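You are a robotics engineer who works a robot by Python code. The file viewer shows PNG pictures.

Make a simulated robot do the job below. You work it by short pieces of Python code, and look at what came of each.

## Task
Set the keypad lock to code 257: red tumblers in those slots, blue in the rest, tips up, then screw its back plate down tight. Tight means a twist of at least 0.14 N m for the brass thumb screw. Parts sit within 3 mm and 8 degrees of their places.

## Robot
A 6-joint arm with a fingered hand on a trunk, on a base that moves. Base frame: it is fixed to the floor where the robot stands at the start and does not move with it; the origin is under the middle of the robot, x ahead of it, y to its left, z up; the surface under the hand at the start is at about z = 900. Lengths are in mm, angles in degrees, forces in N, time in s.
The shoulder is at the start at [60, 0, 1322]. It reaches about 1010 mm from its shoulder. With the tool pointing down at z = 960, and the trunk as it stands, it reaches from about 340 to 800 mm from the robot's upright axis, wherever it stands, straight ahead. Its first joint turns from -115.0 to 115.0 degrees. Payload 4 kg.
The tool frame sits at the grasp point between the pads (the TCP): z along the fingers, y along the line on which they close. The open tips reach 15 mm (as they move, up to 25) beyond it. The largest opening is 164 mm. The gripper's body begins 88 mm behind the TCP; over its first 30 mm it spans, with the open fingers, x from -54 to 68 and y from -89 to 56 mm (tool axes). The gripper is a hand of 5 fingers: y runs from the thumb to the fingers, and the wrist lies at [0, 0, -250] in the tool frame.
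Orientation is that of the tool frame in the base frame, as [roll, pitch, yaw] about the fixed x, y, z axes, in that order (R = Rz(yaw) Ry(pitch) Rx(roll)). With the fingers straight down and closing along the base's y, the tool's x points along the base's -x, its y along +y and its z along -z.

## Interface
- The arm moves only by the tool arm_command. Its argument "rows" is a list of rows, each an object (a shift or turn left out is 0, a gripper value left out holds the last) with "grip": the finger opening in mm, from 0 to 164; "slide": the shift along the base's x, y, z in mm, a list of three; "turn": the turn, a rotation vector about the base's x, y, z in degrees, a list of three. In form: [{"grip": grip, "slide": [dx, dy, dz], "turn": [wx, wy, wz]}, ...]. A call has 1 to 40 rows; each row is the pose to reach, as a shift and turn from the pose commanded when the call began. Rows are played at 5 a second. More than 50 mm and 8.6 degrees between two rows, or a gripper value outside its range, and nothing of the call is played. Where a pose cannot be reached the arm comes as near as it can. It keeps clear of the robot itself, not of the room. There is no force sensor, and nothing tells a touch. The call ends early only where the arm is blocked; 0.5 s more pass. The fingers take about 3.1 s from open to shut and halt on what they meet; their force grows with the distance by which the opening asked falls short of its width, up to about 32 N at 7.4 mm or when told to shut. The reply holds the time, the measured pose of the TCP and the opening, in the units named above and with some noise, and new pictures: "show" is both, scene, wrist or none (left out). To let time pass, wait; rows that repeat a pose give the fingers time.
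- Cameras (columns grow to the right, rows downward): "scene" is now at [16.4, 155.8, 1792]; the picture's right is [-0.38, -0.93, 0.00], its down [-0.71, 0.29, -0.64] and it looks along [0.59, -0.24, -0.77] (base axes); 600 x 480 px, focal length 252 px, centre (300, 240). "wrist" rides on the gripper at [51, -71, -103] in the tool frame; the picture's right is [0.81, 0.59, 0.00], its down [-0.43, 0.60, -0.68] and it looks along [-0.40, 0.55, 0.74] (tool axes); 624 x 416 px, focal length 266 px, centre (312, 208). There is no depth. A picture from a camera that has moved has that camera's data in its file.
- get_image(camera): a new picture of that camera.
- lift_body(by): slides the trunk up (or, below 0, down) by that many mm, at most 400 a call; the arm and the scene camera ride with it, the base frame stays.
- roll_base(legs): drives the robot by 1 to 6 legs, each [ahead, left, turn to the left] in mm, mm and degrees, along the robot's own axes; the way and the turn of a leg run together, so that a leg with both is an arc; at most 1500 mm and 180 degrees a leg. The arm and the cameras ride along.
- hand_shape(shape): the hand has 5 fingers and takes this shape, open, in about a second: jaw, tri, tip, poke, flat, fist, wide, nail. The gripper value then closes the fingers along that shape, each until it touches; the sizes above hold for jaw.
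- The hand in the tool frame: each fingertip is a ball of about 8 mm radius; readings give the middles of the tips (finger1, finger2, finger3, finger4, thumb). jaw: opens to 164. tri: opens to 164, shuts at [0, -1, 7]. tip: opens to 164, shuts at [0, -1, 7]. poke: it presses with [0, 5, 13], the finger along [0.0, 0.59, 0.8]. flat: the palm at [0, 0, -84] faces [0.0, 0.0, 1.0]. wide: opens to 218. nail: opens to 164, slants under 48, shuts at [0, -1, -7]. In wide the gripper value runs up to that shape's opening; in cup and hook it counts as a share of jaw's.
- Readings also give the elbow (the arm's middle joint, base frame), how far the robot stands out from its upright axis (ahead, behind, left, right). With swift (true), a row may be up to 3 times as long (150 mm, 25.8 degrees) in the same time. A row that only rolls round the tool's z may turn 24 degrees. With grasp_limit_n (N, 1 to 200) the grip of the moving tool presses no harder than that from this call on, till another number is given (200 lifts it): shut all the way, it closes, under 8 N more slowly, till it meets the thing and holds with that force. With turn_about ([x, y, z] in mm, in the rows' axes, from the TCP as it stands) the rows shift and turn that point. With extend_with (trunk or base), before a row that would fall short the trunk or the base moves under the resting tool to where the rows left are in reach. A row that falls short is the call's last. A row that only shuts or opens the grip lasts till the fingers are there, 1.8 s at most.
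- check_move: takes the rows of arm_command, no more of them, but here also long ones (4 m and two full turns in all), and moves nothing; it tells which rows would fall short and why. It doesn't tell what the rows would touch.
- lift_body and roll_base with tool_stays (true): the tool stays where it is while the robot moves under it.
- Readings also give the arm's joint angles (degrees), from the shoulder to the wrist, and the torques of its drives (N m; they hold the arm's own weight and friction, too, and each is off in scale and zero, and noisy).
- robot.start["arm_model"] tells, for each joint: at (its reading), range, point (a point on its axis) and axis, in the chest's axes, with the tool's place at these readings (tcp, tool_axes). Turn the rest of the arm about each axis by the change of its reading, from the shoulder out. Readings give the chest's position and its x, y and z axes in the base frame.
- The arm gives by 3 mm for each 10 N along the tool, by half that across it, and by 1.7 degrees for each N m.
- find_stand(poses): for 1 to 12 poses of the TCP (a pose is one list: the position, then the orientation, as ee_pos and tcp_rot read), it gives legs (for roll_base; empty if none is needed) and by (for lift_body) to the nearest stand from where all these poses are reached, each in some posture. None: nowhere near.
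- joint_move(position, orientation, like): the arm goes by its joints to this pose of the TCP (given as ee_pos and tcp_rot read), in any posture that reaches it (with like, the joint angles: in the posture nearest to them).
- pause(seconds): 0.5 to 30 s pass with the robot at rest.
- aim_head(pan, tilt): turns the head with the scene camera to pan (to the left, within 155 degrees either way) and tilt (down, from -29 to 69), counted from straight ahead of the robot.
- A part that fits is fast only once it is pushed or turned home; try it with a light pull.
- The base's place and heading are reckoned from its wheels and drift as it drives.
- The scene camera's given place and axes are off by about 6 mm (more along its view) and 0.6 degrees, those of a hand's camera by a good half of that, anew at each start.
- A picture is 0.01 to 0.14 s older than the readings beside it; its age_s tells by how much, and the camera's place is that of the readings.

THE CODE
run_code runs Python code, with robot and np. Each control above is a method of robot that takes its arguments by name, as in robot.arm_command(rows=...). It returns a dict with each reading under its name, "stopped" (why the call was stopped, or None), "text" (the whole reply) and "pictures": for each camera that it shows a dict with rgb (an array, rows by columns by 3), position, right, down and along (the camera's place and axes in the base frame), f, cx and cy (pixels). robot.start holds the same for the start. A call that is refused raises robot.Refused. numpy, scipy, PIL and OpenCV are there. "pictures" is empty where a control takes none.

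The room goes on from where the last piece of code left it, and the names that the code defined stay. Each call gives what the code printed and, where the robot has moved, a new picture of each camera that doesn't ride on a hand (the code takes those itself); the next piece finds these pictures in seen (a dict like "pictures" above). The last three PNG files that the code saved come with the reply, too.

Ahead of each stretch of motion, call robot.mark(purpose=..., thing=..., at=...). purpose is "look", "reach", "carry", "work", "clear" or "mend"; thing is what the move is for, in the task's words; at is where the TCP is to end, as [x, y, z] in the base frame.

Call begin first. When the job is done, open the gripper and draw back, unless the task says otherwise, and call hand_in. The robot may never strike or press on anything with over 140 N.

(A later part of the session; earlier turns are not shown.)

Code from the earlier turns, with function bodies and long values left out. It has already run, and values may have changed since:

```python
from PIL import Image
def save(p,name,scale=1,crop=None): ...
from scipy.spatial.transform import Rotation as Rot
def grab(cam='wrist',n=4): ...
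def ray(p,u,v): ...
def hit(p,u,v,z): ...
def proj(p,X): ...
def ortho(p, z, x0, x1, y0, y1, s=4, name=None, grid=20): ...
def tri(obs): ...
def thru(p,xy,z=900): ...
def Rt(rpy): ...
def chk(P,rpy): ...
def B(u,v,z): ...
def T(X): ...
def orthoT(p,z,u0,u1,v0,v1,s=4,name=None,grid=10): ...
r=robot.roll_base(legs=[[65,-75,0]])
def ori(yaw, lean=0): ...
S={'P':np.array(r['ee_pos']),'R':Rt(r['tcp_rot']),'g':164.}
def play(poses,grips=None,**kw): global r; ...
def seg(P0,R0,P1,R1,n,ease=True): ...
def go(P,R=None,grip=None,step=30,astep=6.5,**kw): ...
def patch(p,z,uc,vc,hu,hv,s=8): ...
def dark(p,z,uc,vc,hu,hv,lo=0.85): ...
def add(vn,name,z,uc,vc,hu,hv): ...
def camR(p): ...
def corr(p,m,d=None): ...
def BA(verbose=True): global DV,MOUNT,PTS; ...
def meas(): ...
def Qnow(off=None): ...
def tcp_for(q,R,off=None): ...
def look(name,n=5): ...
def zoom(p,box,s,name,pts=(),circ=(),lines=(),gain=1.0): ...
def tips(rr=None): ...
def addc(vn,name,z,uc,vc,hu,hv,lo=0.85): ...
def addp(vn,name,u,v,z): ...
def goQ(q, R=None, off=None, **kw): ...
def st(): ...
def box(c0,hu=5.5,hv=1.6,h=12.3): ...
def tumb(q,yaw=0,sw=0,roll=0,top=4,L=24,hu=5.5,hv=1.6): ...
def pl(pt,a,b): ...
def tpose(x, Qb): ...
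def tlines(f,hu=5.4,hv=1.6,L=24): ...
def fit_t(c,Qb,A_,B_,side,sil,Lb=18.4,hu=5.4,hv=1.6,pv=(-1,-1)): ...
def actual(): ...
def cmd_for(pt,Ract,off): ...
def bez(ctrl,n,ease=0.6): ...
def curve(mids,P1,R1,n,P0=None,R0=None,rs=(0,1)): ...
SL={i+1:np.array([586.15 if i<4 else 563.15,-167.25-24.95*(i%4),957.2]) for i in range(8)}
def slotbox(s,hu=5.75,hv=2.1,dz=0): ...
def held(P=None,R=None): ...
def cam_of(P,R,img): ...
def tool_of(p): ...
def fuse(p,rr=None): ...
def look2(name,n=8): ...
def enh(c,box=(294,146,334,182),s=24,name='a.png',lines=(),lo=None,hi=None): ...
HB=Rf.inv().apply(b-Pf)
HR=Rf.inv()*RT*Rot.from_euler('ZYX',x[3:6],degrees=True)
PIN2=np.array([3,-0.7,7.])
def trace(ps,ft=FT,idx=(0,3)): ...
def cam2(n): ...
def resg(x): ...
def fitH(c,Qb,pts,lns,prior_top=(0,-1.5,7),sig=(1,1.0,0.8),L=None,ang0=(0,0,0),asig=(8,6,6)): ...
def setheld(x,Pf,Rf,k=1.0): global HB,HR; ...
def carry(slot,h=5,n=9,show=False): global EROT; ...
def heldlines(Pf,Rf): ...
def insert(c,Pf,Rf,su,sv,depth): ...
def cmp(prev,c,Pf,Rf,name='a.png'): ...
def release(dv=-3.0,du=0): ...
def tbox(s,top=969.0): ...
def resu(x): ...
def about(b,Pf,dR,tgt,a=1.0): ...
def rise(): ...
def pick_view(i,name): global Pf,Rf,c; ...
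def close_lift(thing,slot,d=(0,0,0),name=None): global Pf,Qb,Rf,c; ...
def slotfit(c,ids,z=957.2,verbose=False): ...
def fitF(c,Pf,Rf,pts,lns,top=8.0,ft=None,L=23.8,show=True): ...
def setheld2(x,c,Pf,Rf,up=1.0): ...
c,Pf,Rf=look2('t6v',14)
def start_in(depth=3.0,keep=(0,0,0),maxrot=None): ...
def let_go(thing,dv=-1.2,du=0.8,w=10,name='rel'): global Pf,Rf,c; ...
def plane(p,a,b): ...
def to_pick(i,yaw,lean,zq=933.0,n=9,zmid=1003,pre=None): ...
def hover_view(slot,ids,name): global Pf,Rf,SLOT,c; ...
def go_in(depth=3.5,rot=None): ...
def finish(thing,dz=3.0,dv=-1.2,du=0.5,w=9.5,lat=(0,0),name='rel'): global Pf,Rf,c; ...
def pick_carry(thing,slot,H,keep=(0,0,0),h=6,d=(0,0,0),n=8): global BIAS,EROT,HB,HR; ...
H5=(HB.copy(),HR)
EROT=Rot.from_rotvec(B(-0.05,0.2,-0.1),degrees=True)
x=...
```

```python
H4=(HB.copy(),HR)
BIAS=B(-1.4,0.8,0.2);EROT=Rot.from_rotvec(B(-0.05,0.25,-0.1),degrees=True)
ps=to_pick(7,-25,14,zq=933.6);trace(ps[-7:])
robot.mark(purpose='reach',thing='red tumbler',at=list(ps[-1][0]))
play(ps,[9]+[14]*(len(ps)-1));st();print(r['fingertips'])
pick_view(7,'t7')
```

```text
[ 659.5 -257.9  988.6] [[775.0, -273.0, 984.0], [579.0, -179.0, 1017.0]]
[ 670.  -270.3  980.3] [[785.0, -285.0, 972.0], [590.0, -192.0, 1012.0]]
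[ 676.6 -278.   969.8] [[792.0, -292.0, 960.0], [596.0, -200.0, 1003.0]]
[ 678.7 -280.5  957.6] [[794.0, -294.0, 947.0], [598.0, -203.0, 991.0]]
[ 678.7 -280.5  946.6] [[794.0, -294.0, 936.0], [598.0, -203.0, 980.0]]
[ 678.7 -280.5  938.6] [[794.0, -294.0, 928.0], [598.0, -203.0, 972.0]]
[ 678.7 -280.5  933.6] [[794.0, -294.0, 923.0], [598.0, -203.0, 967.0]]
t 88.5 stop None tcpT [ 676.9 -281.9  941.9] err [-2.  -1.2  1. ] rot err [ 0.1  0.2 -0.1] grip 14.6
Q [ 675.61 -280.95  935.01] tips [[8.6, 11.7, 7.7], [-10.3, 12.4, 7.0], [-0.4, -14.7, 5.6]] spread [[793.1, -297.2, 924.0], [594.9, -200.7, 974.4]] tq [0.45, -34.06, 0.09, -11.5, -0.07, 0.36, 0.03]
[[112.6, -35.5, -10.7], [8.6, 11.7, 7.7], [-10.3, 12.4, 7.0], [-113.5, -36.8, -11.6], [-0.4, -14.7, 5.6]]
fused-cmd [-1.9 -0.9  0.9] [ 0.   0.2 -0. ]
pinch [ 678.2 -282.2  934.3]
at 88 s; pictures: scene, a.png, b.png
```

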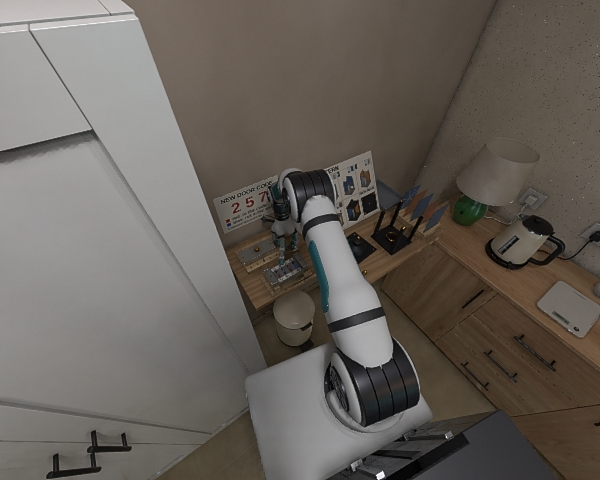

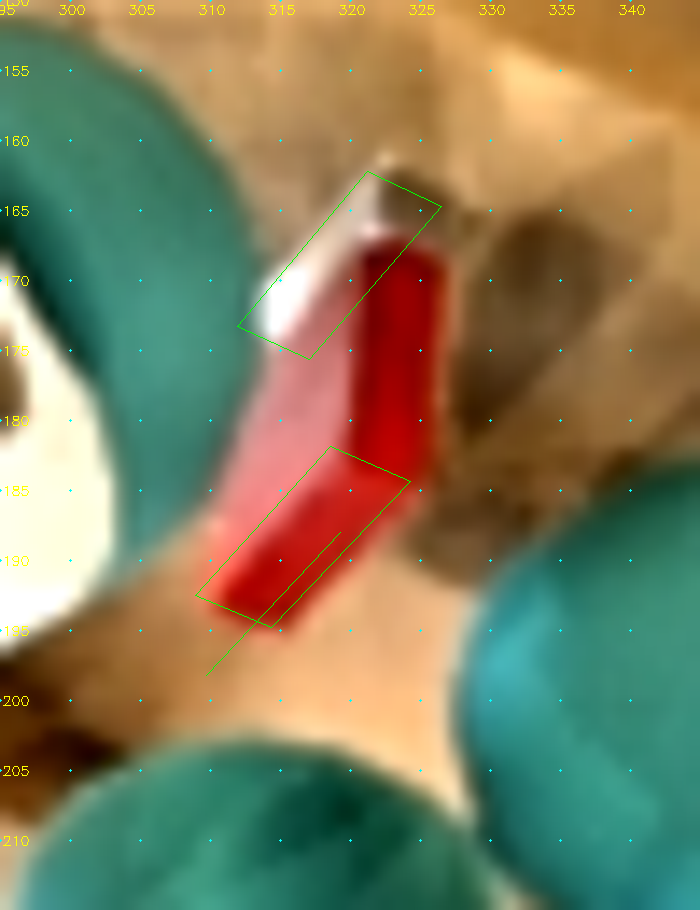

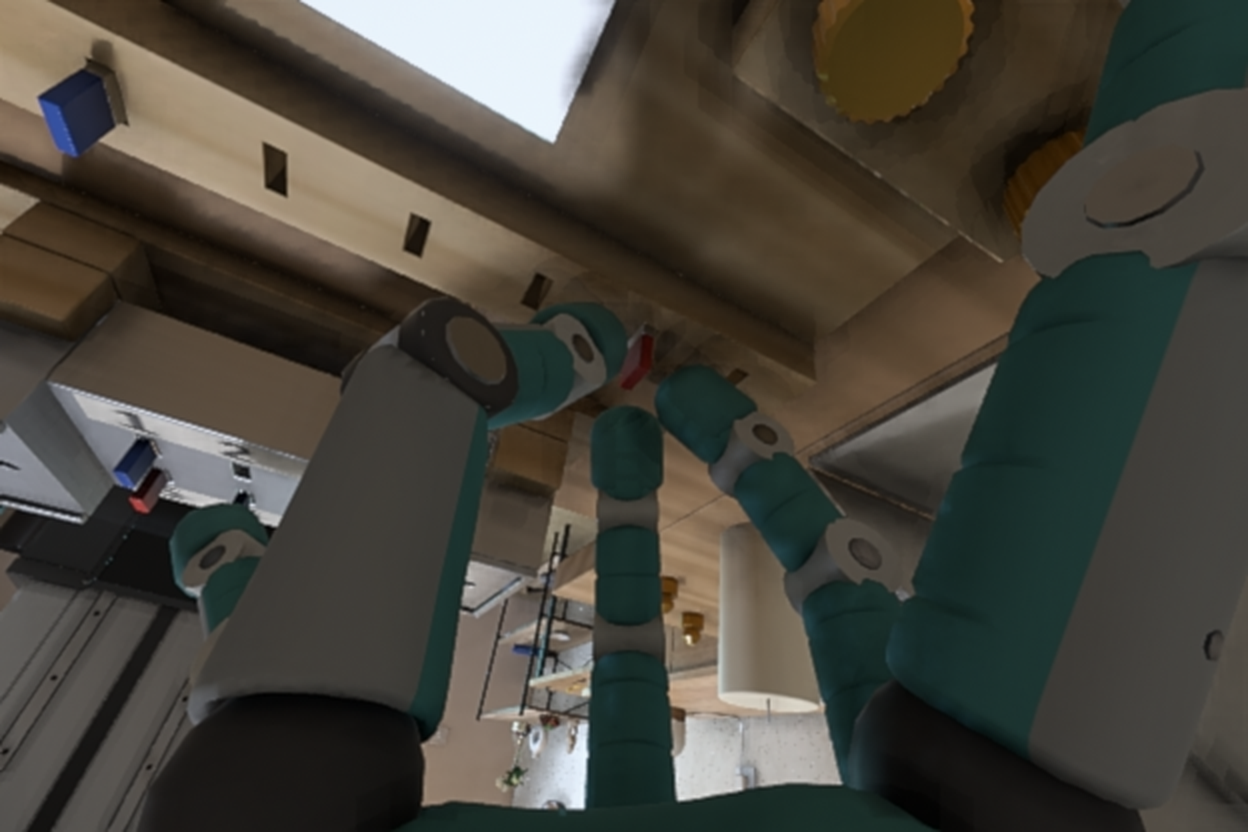

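```python
pick_carry('red tumbler',2,H5,keep=(0,0,0),d=(0.2,1.0,-0.8),n=8)
hover_view(2,[3],'t7v')
orthoT(c,956.7,570,615,-255,-150,11,'c.png',5);
```

```text
[[674.0, -274.0, 974.0], [664.0, -265.0, 983.0], [648.0, -251.0, 988.0], [630.0, -234.0, 989.0], [613.0, -218.0, 986.0], [598.0, -205.0, 979.0], [589.0, -196.0, 971.0], [585.0, -193.0, 963.0]] [ 675.4 -202.5  971.1]
t 92.3 stop None tcpT [ 581.7 -189.5  988. ] err [-1.   1.1  1.5] rot err [-0.   0.1 -0.3] grip 0.2
Q [ 581.17 -189.4   980.95] tips [[5.9, 7.5, 8.3], [-5.6, 6.1, 7.0], [-0.2, -5.4, 4.9]] spread [[674.8, -202.6, 972.1], [508.3, -122.2, 986.1]] tq [0.42, -25.76, -0.03, -9.41, 0.0, 0.35, 0.03]
[[90.8, -28.6, 4.8], [5.9, 7.5, 8.3], [-5.6, 6.1, 7.0], [-94.6, -31.0, 3.7], [-0.2, -5.4, 4.9]]
fused-cmd [-1.7  0.5  1.2] [ 0.   0.2 -0.2]
grid [ 562.6 -167.3  957.2] 0.0 slot [ 585.2 -192.7  956.7] bottom [ 585.  -192.5  963.1]
at 92 s; pictures: scene, a.png, b.png, c.png
```

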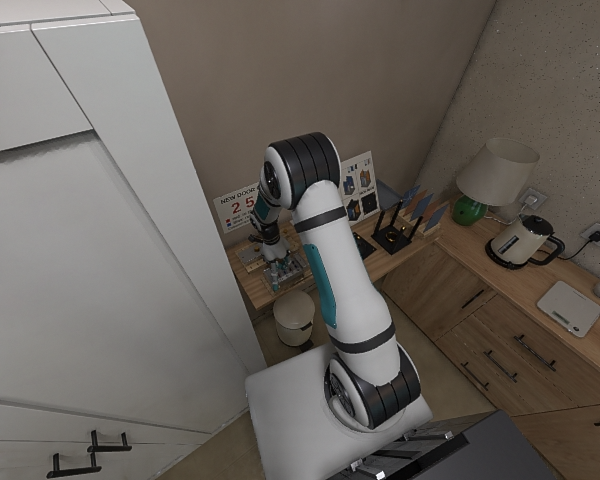

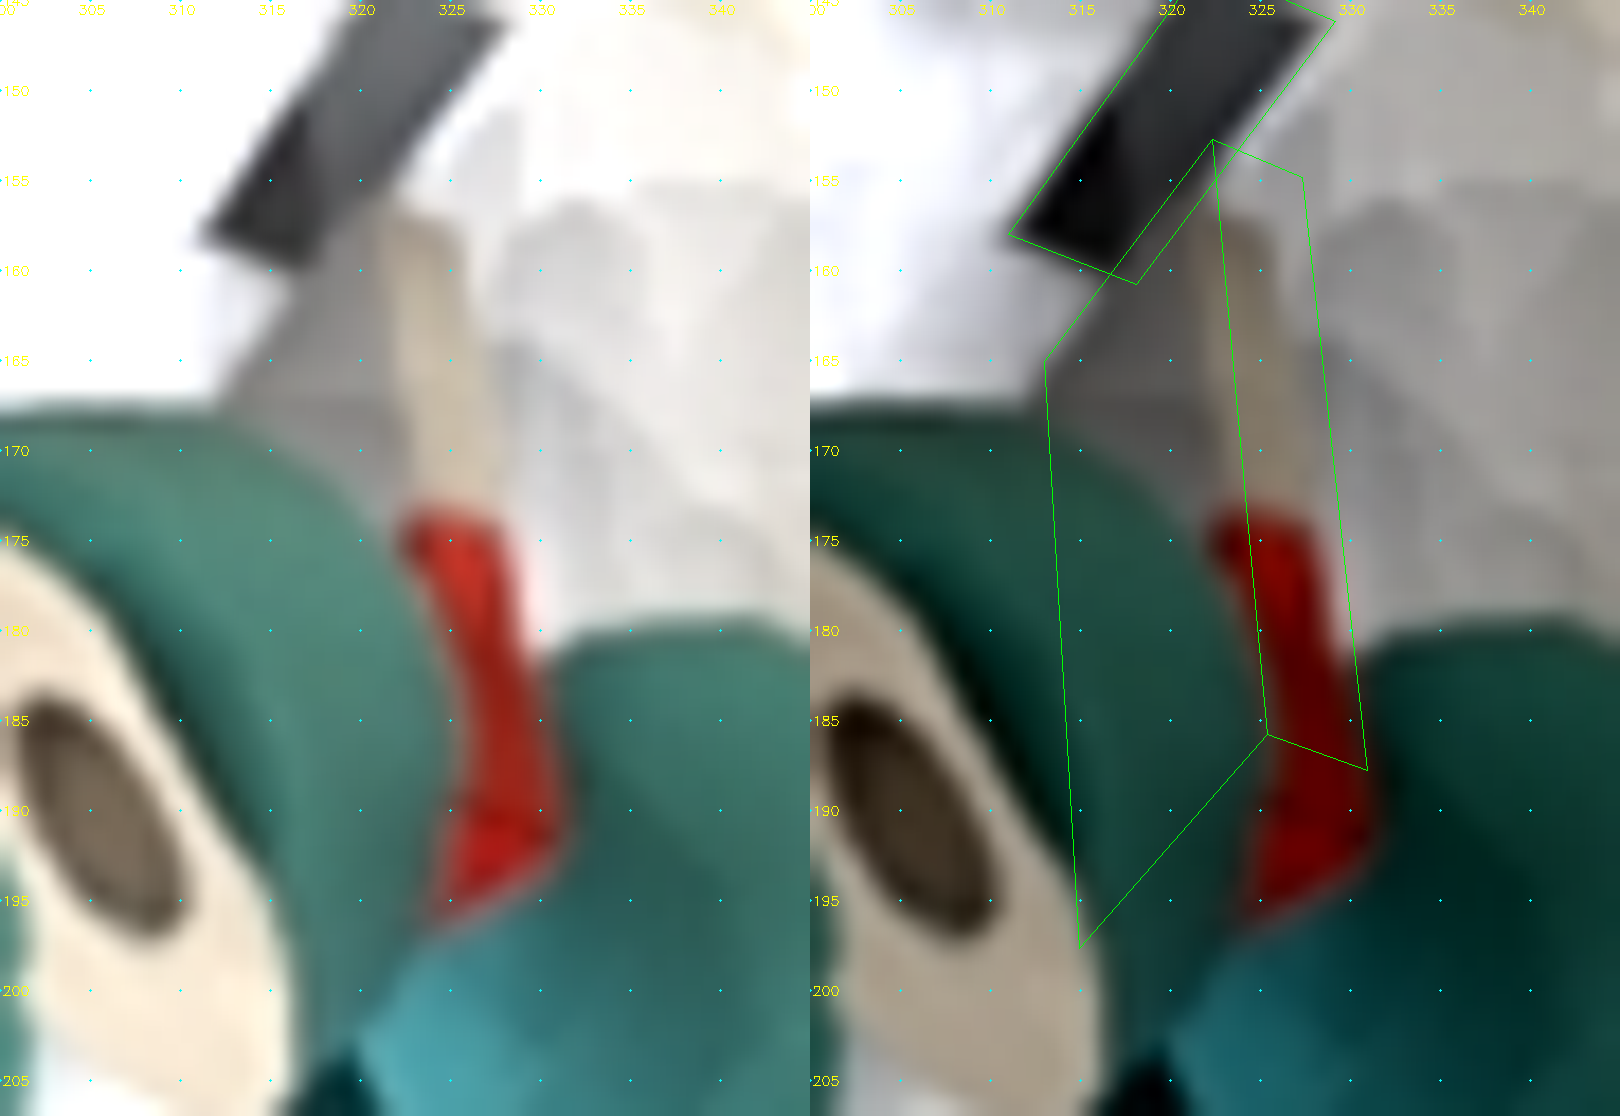

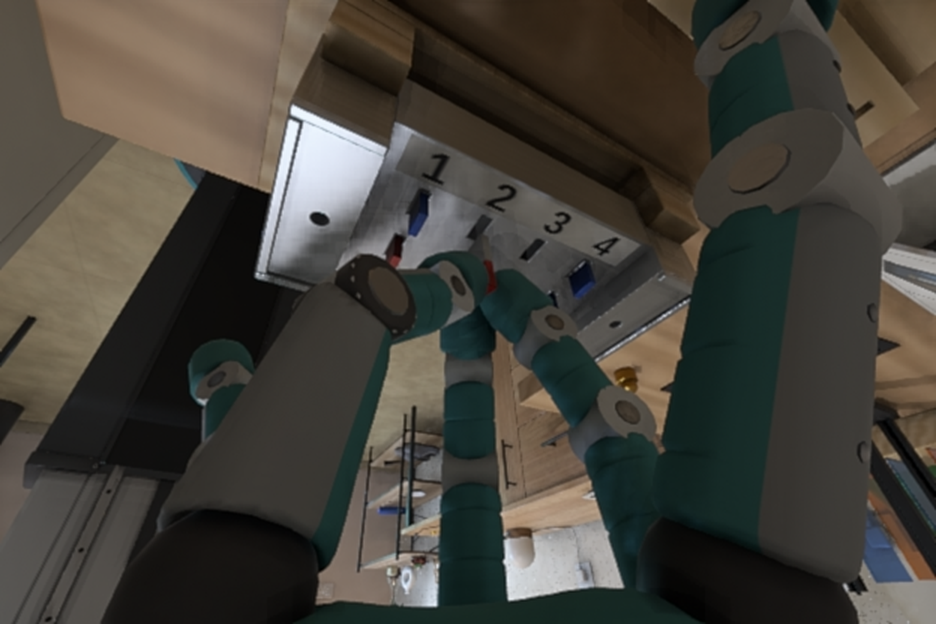

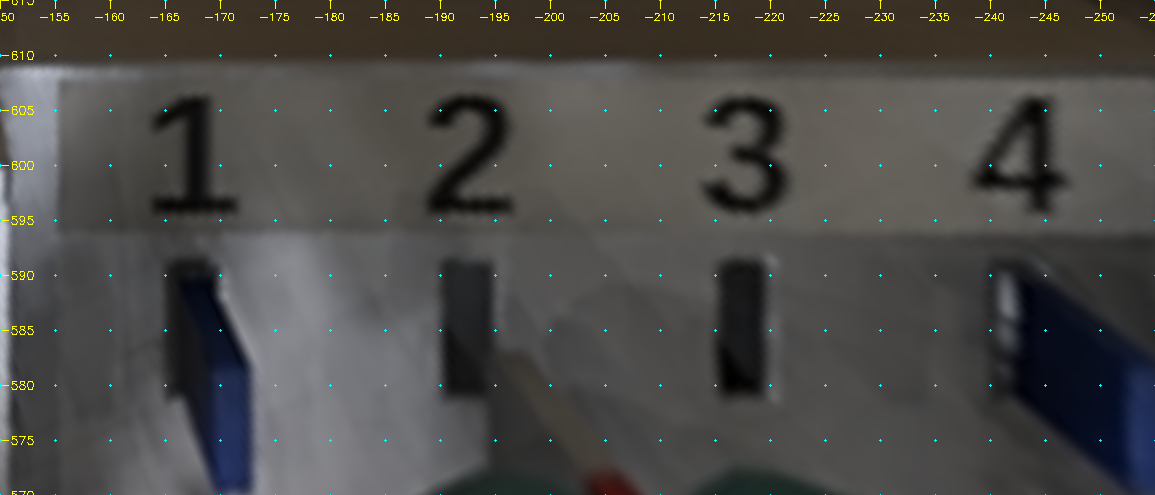

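```python
x=fitF(c,Pf,Rf,[((1,1,'b'),(320.5,155.6),.5),((1,-1,'b'),(325.6,157.6),.5),((1,1,'m'),(323.1,172.3),.5),((1,-1,'m'),(328.2,174.1),.5),((1,-1,'t'),(331.6,191.4),.5),((1,1,'t'),(325.8,189.6),.6)],
   [((1,1,'b'),(-1,1,'b'),(312.5,166.3),.5)],top=8.0)
setheld2(x,c,Pf,Rf,0.5);print(T(held(Pf,Rf)(0,0,0)),SLOT)
if np.all(np.abs(x[3:])<6):
    go_in(4.3,rot=(-0.5*x[3],-0.4*x[4],-0.4*x[5])); hover_view(2,[3],'t7i')
```

```text
fit [  0.7  -0.5 -16.1  -0.1  -0.1   3.5] sd [0.5 0.3 0.6 2.  0.9 0.7] res [ 0.   0.  -0.2 -0.3  0.2  0.6  0.4  0.4 -0.5 -0.5  0.1 -0.1  0.1  0.1
 -0.4 -0.2 -0.  -0.   0.3] reff 5.7
[ 584.2 -191.7  964.9] [ 585.2 -192.7  956.7]
t 93.2 stop None tcpT [ 583.3 -190.2  976.1] err [-0.4  0.9  2.1] rot err [-0.  -0.1 -0.3] grip 0.2
Q [ 582.77 -190.32  969.05] tips [[5.9, 7.5, 8.3], [-5.6, 6.1, 7.0], [-0.2, -5.4, 4.9]] spread [[676.4, -203.8, 960.9], [509.9, -123.0, 972.2]] tq [0.29, -25.83, -0.06, -9.48, -0.09, 0.39, 0.1]
[[90.8, -28.6, 4.8], [5.9, 7.5, 8.3], [-5.6, 6.1, 7.0], [-94.6, -31.0, 3.7], [-0.2, -5.4, 4.9]]
fused-cmd [-0.2  0.7  1.3] [-0.  -0.  -0.4]
grid [ 563.2 -167.5  956.8] 0.0 slot [ 586.1 -192.6  956.7] bottom [ 586.6 -192.7  952.6]
at 94 s; pictures: scene, a.png, b.png
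```

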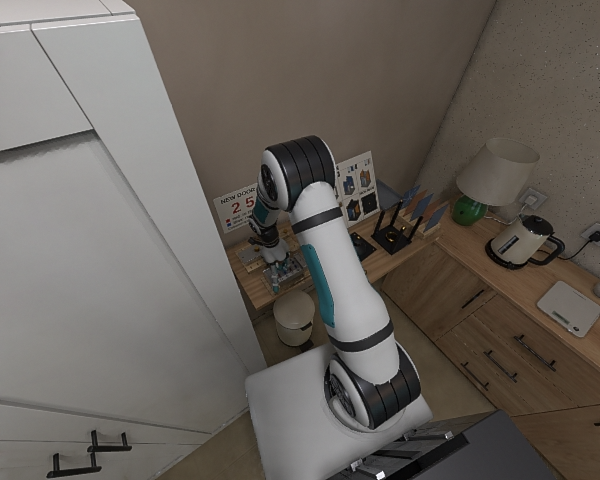

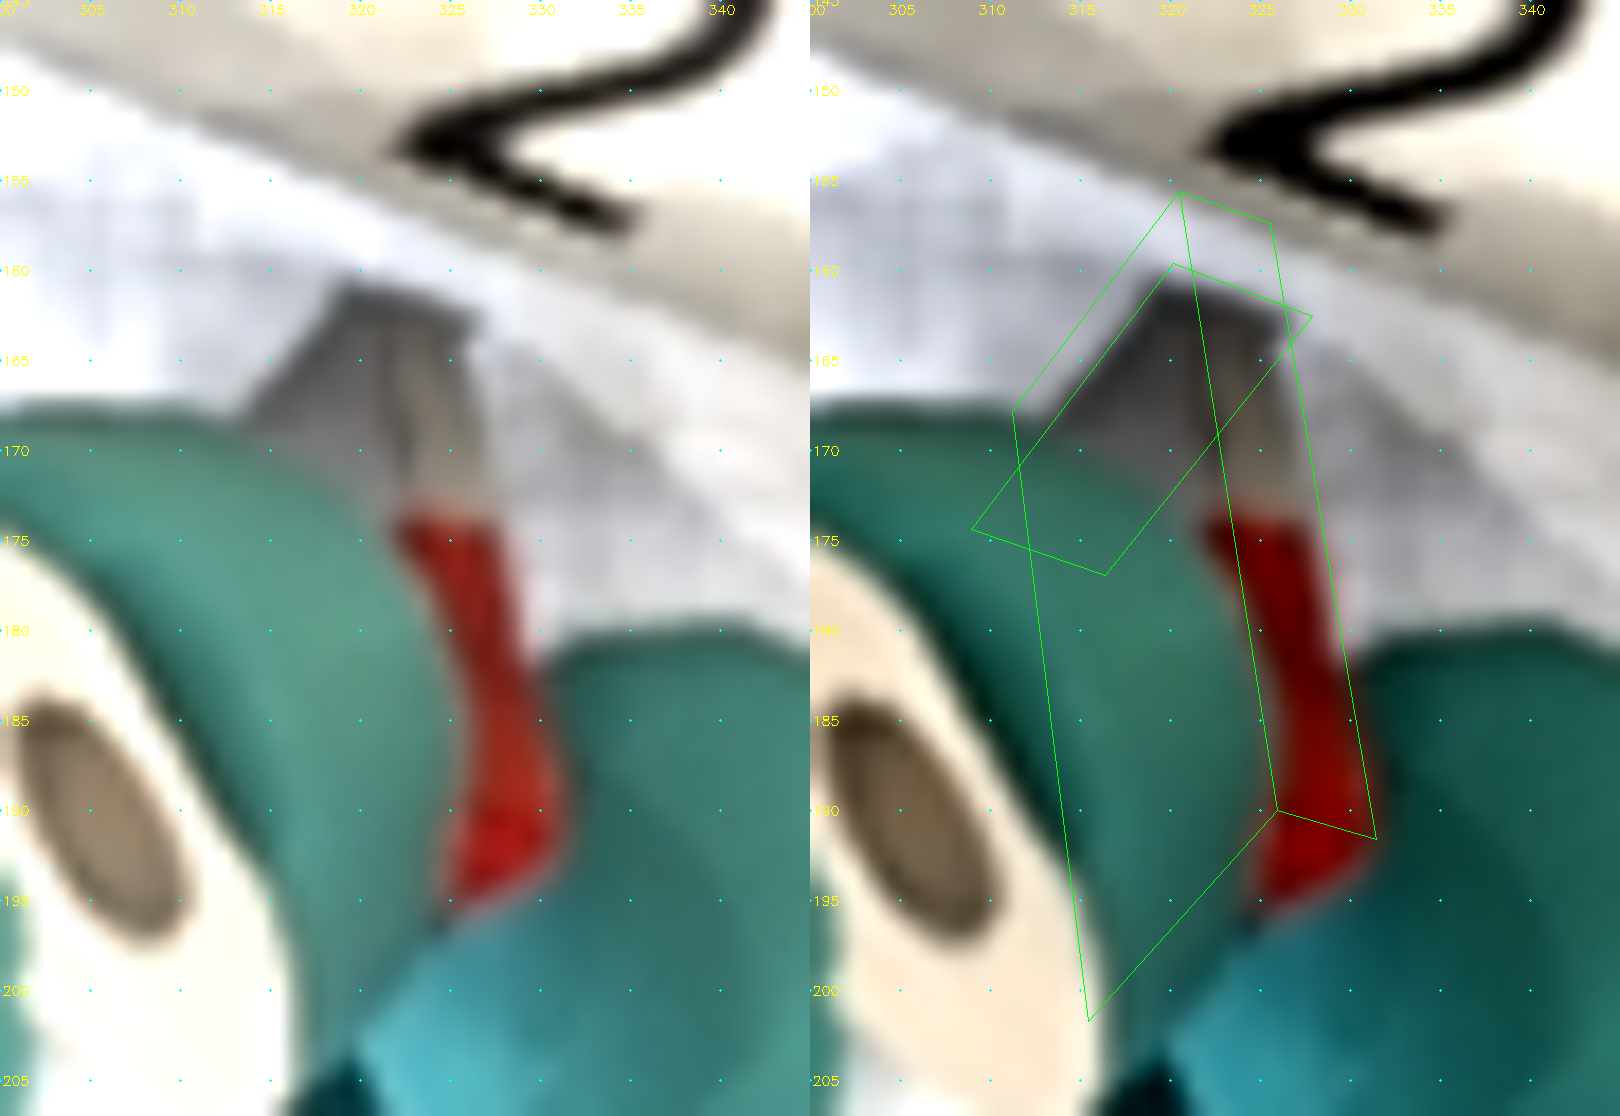

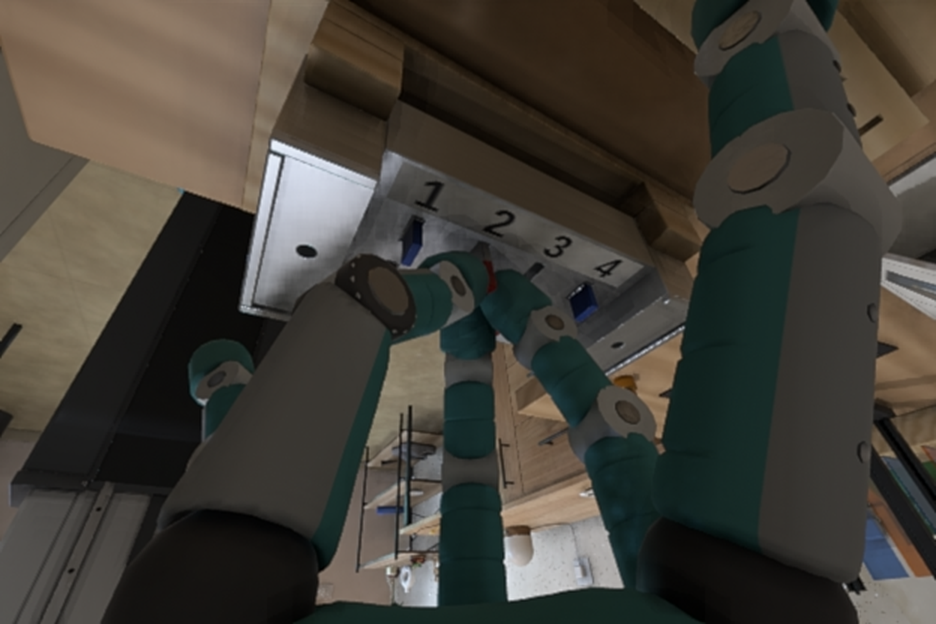

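```python
import inspect
finish('red tumbler', dz=0, dv=-1.2, du=1.0, w=9)
```

```text
t 95.3 stop None tcpT [ 582.4 -192.1  976. ] err [-2.3  0.2  0. ] rot err [-0.1  0.1 -0.2] grip 10.7
Q [ 581.83 -192.17  968.95] tips [[8.8, 12.1, 7.6], [-11.1, 13.1, 7.1], [0.2, -8.9, 5.1]] spread [[680.1, -204.2, 962.1], [506.1, -122.1, 975.4]] tq [0.58, -25.72, -0.01, -9.86, -0.16, 0.22, 0.09]
[[94.4, -31.3, 2.4], [8.8, 12.1, 7.6], [-11.1, 13.1, 7.1], [-98.5, -31.9, 0.7], [0.2, -8.9, 5.1]]
fused-cmd [-2.3 -0.2 -0. ] [-0.1  0.1 -0.3]
at 95 s; pictures: scene, a.png
```

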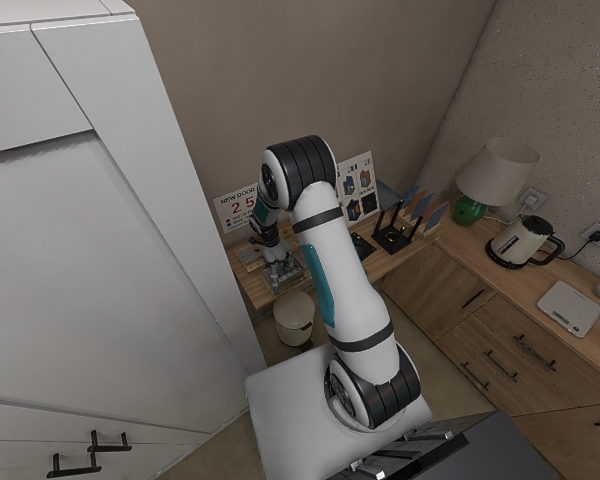

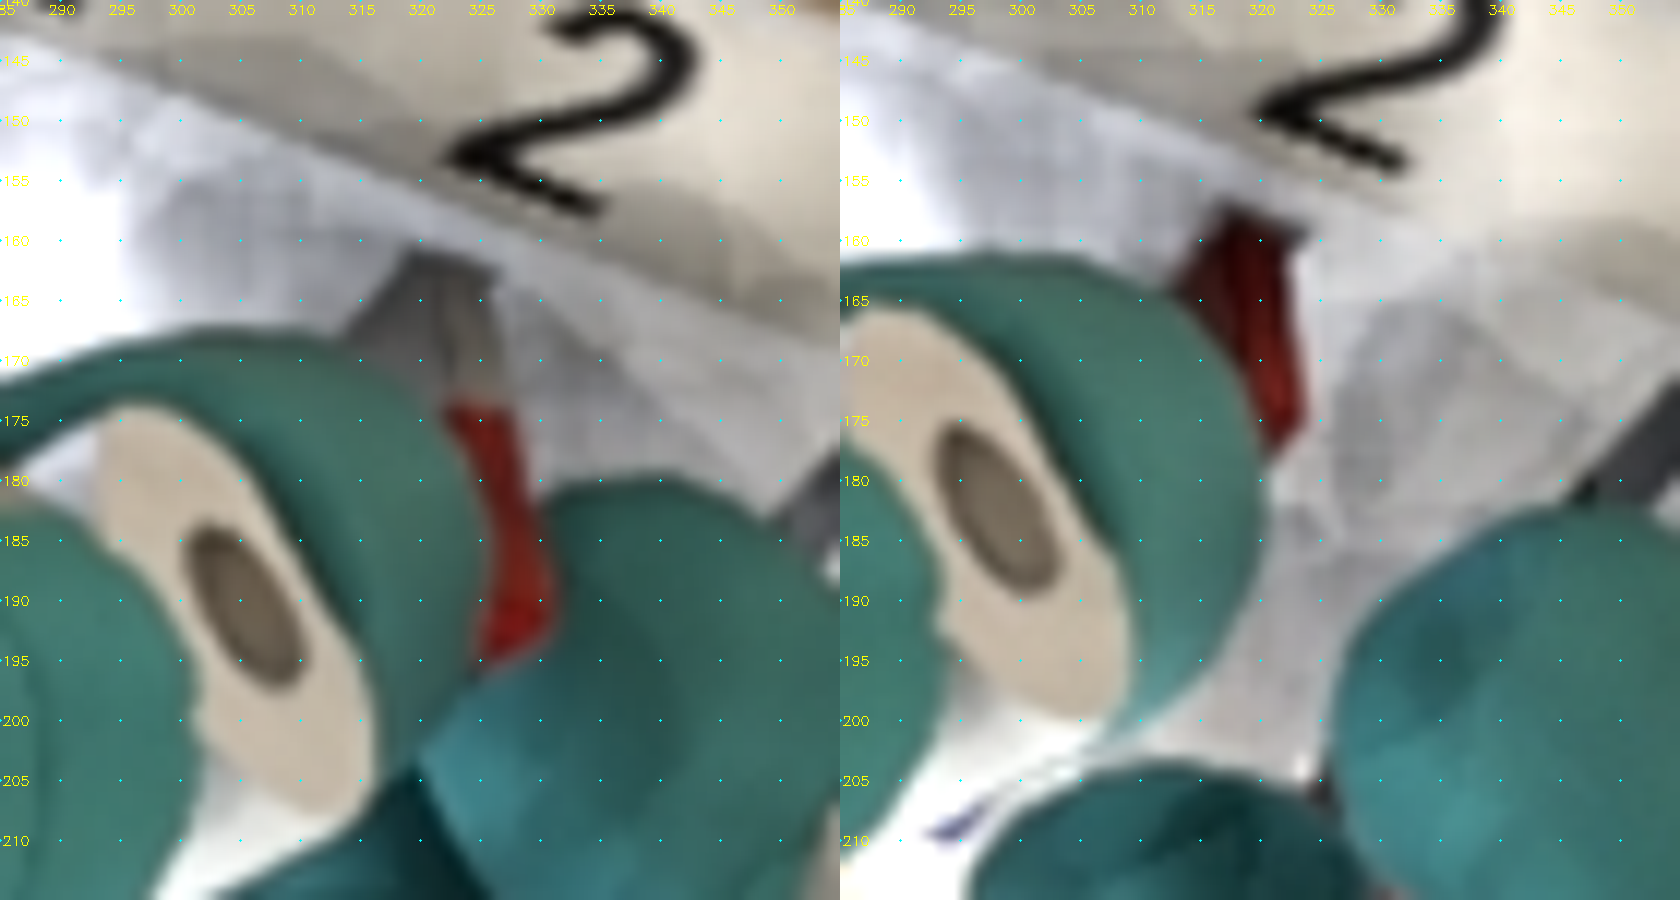

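```python
BIAS=B(-1.4,0.7,0.4)
ps=to_pick(3,-26,6,zq=933.2)
print(H4[0],T(H4[1].as_rotvec(degrees=True)))
for p,q in ps: print(T(p+BIAS+q.apply(PIN2)).round(1), T(p+q.apply([112,-36,-10])).round(0),T(p+q.apply([89,-29,4.5])).round(0),T(p+q.apply([-112,-36,-10])).round(0))
```

```text
[ 5.5 -2.8 23.2] [-158.2   79.     1.1]
[ 585.3 -193.2  974.2] [ 702. -205.  977.] [ 676. -204.  966.] [ 499. -112.  991.]
[ 585.3 -193.2  983.2] [ 702. -205.  986.] [ 676. -204.  975.] [ 499. -112. 1000.]
[ 585.3 -193.2  994.2] [ 702. -205.  997.] [ 676. -204.  986.] [ 499. -112. 1011.]
[ 592.5 -190.7  997.3] [ 709. -203. 1001.] [ 683. -202.  989.] [ 506. -109. 1015.]
[ 603.1 -187.   999.4] [ 720. -200. 1003.] [ 694. -198.  992.] [ 517. -105. 1018.]
[ 616.5 -182.3 1000.1] [ 733. -196. 1004.] [ 708. -194.  992.] [ 531. -101. 1020.]
[ 631.5 -177.1  998.9] [ 748. -192. 1003.] [ 723. -189.  991.] [ 546.  -96. 1020.]
[ 646.6 -171.9  995.3] [ 763. -187. 1000.] [ 738. -184.  988.] [ 561.  -90. 1018.]
[ 660.  -167.3  989.2] [ 776. -183.  994.] [ 751. -180.  982.] [ 575.  -86. 1013.]
[ 670.4 -163.6  980.5] [ 786. -180.  986.] [ 761. -176.  974.] [ 586.  -82. 1005.]
[ 676.9 -161.4  969.7] [ 793. -178.  975.] [ 768. -174.  963.] [592. -80. 995.]
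[ 678.9 -160.7  957.2] [ 795. -177.  963.] [ 770. -173.  950.] [594. -79. 982.]
[ 678.9 -160.7  946.2] [ 795. -177.  952.] [ 770. -173.  939.] [594. -79. 971.]
[ 678.9 -160.7  938.2] [ 795. -177.  944.] [ 770. -173.  931.] [594. -79. 963.]
[ 678.9 -160.7  933.2] [ 795. -177.  939.] [ 770. -173.  926.] [594. -79. 958.]
at 95 s; pictures: none, as the robot has not moved
```

```python
ps=to_pick(3,-26,5,zq=933.2)
robot.mark(purpose='reach',thing='blue tumbler',at=list(ps[-1][0]))
play(ps,[9]+[14]*(len(ps)-1)); st(); pick_view(3,'t3')
```

```text
t 98.7 stop None tcpT [ 676.2 -160.2  940.2] err [-1.7  0.5  0.2] rot err [-0.2  0.1 -0.2] grip 13.3
Q [ 676.04 -159.35  933.18] tips [[8.9, 11.4, 7.4], [-10.0, 13.0, 7.4], [-0.8, -15.1, 8.2]] spread [[793.8, -176.5, 941.4], [592.2, -78.3, 958.4]] tq [0.47, -31.44, 0.12, -10.36, 0.03, 0.1, 0.04]
fused-cmd [-1.1  0.7  0.1] [-0.2  0.2 -0.2]
pinch [ 679.2 -160.7  932.9]
at 99 s; pictures: scene, a.png, b.png
```

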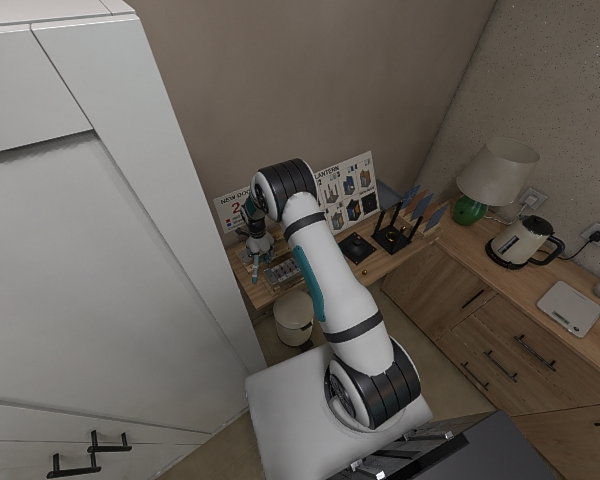

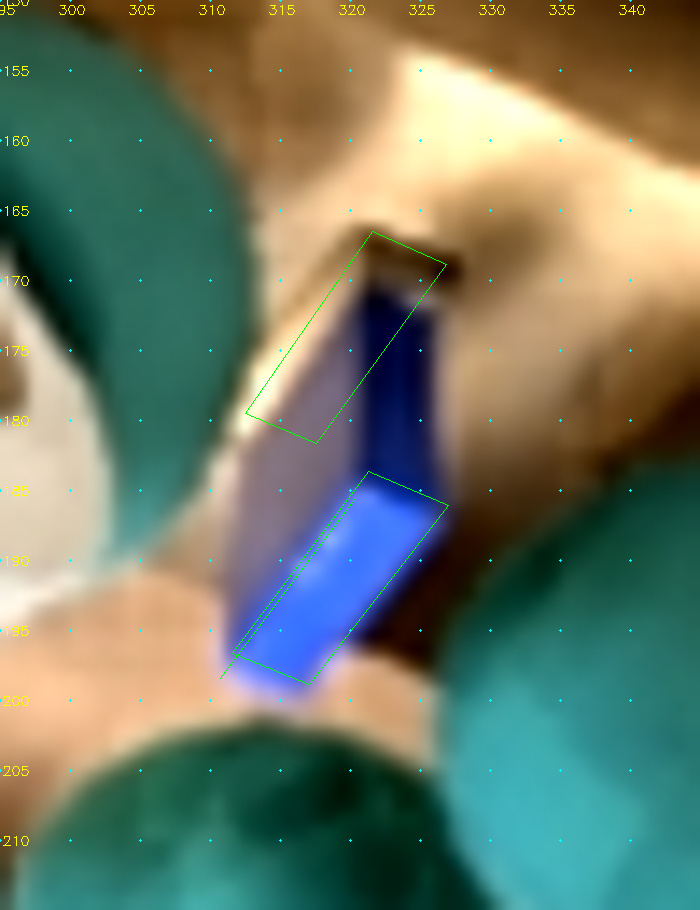

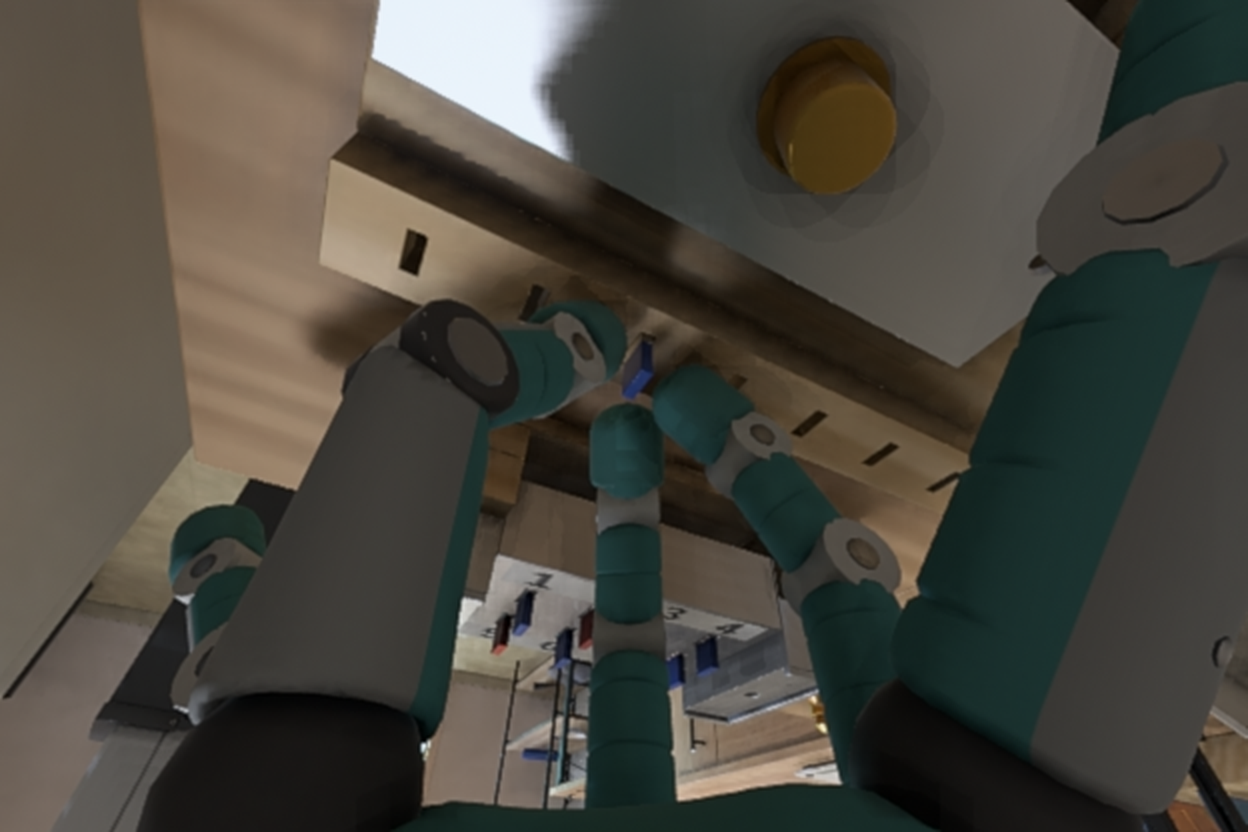

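```python
pick_carry('blue tumbler',3,H4,keep=(0,0,0),n=7)
c,Pf,Rf=look2('h3',12)
SLOT=np.array(SL[3],float);print(SLOT,{k:np.round(v,1).tolist() for k,v in SL.items()} if isinstance(SL,dict) else SL)
print('bottom',T(held(Pf,Rf)(0,0,0)))
a=enh(c,(300,145,345,207),18,None,lo=3,hi=np.percentile(c['rgb'][145:200,310:340],93));b_=enh(c,(300,145,345,207),18,None,lines=heldlines(Pf,Rf)+[slotbox(SLOT,6.15,2.4)])
Image.fromarray(np.hstack([a,b_])).save('a.png');save(c,'b.png',2)
```

```text
[[674.0, -164.0, 977.0], [661.0, -172.0, 986.0], [642.0, -184.0, 990.0], [621.0, -196.0, 988.0], [602.0, -207.0, 981.0], [590.0, -215.0, 972.0], [585.0, -218.0, 963.0]] [ 673.9 -234.   979.7]
t 101.8 stop None tcpT [ 578.3 -215.8  985.3] err [-2.7  0.7  0.1] rot err [-0.1  0.8 -0.2] grip 0.0
Q [ 578.54 -215.35  978.25] tips [[6.1, 7.1, 8.3], [-6.1, 4.5, 7.5], [-0.6, -5.5, 4.7]] spread [[670.4, -234.2, 978.5], [514.3, -147.1, 979.1]] tq [0.4, -25.57, 0.2, -9.48, -0.14, 0.21, 0.09]
[[89.7, -28.2, 4.7], [6.1, 7.1, 8.3], [-6.1, 4.5, 7.5], [-89.0, -30.2, 4.6], [-0.6, -5.5, 4.7]]
fused-cmd [-2.6  0.4  0.5] [-0.1  0.7 -0.3]
[ 584.6 -217.6  956.7] {1: [584.6, -167.7, 956.7], 2: [584.6, -192.6, 956.7], 3: [584.6, -217.6, 956.7], 4: [584.6, -242.6, 956.7], 5: [561.6, -167.7, 956.7], 6: [561.6, -192.6, 956.7], 7: [561.6, -217.6, 956.7], 8: [561.6, -242.6, 956.7]}
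bottom [ 583.8 -217.6  962.3]
at 102 s; pictures: scene, a.png, b.png
```

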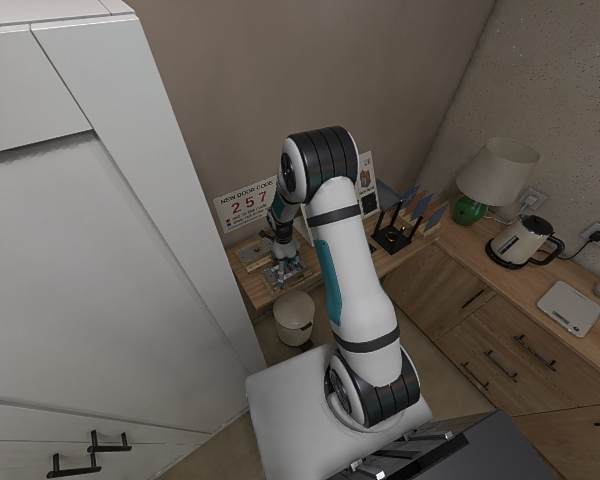

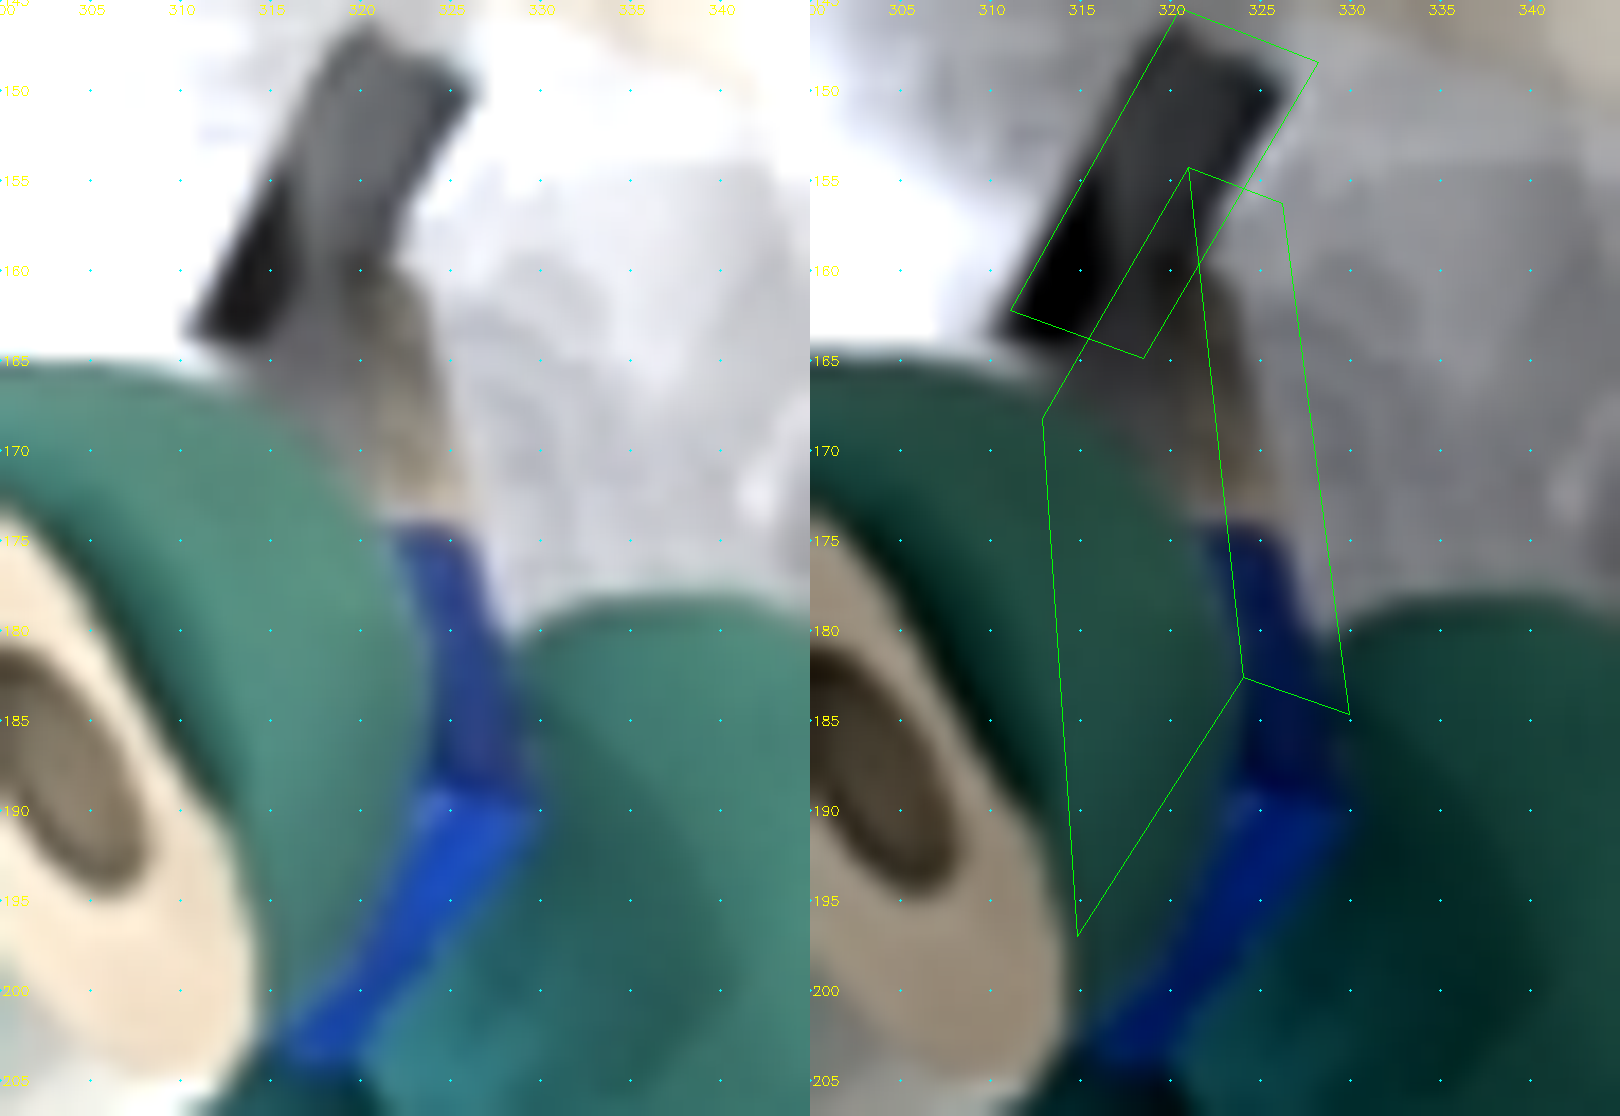

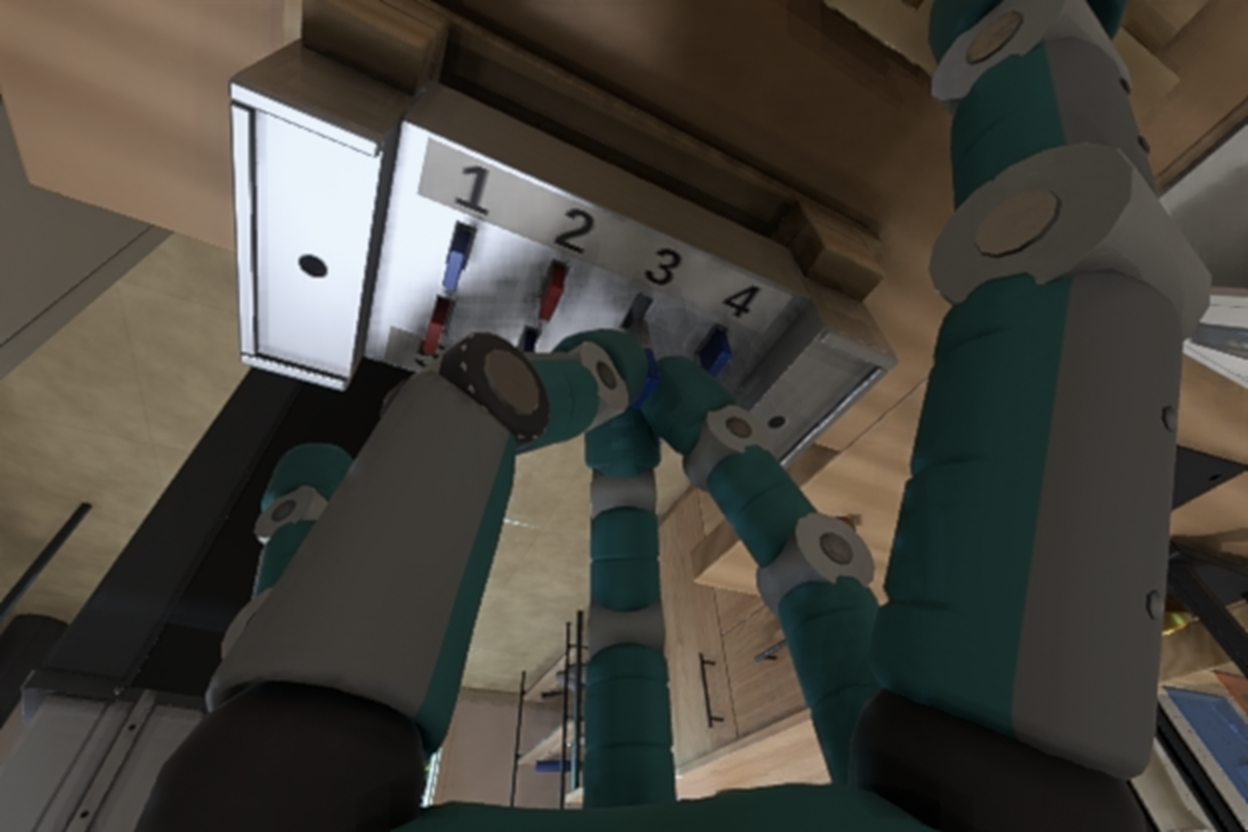

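```python
sc=[T(hit(c,px,956.7)) for px in [(319.4,146.2),(326.9,149.7),(310.0,164.0)]]
print(np.round(sc,2)); SLOT=(sc[1]+sc[2])/2;print(SLOT)
pts=[((1,1,'t'),(323.9,188.6),0.7),((1,-1,'t'),(330,190.2),0.7),((1,-1,'m'),(326.3,174.8),0.7),((1,1,'m'),(321.3,173.6),1.0),((1,-1,'b'),(323.4,161.0),0.7),((1,1,'b'),(318.9,159.3),1.0)]
lns=[((1,1,'b'),(-1,1,'b'),(313.5,165.5),1.5),((1,1,'t'),(-1,1,'t'),(316.5,202),1.0)]
x=fitF(c,Pf,Rf,pts,lns,top=8.0)
```

```text
Traceback (most recent call last):
  File "code84", line 1, in <module>
    sc=[T(hit(c,px,956.7)) for px in [(319.4,146.2),(326.9,149.7),(310.0,164.0)]]
          ~~~^^^^^^^^^^^^
TypeError: hit() missing 1 required positional argument: 'z'
at 102 s; pictures: none, as the robot has not moved
```

```python
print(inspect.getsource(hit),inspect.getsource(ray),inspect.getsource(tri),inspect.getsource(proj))
sc=[T(hit(c,*px,956.7)) for px in [(319.4,146.2),(326.9,149.7),(310.0,164.0)]]
print(np.round(sc,2)); SLOT=(sc[1]+sc[2])/2;print(SLOT)
pts=[((1,1,'t'),(323.9,188.6),0.7),((1,-1,'t'),(330,190.2),0.7),((1,-1,'m'),(326.3,174.8),0.7),((1,1,'m'),(321.3,173.6),1.0),((1,-1,'b'),(323.4,161.0),0.7),((1,1,'b'),(318.9,159.3),1.0)]
lns=[((1,1,'b'),(-1,1,'b'),(313.5,165.5),1.5),((1,1,'t'),(-1,1,'t'),(316.5,202),1.0)]
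x=fitF(c,Pf,Rf,pts,lns,top=8.0)
```

```text
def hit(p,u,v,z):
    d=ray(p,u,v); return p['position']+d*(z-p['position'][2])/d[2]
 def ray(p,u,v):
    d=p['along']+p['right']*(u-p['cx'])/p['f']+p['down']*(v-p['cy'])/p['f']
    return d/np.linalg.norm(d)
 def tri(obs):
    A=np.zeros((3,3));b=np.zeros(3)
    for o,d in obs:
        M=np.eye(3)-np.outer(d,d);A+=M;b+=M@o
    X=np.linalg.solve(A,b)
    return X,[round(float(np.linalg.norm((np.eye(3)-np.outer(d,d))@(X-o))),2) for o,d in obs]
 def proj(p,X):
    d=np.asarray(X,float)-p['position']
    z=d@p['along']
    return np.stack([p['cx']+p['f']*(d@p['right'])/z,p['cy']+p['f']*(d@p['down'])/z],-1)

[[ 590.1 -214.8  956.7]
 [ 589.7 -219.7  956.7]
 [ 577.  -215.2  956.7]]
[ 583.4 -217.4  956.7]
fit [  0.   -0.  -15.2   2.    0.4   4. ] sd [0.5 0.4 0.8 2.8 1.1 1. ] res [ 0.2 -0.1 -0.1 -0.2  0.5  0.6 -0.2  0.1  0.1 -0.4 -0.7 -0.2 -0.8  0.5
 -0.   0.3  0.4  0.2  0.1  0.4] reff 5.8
at 102 s; pictures: a.png
```

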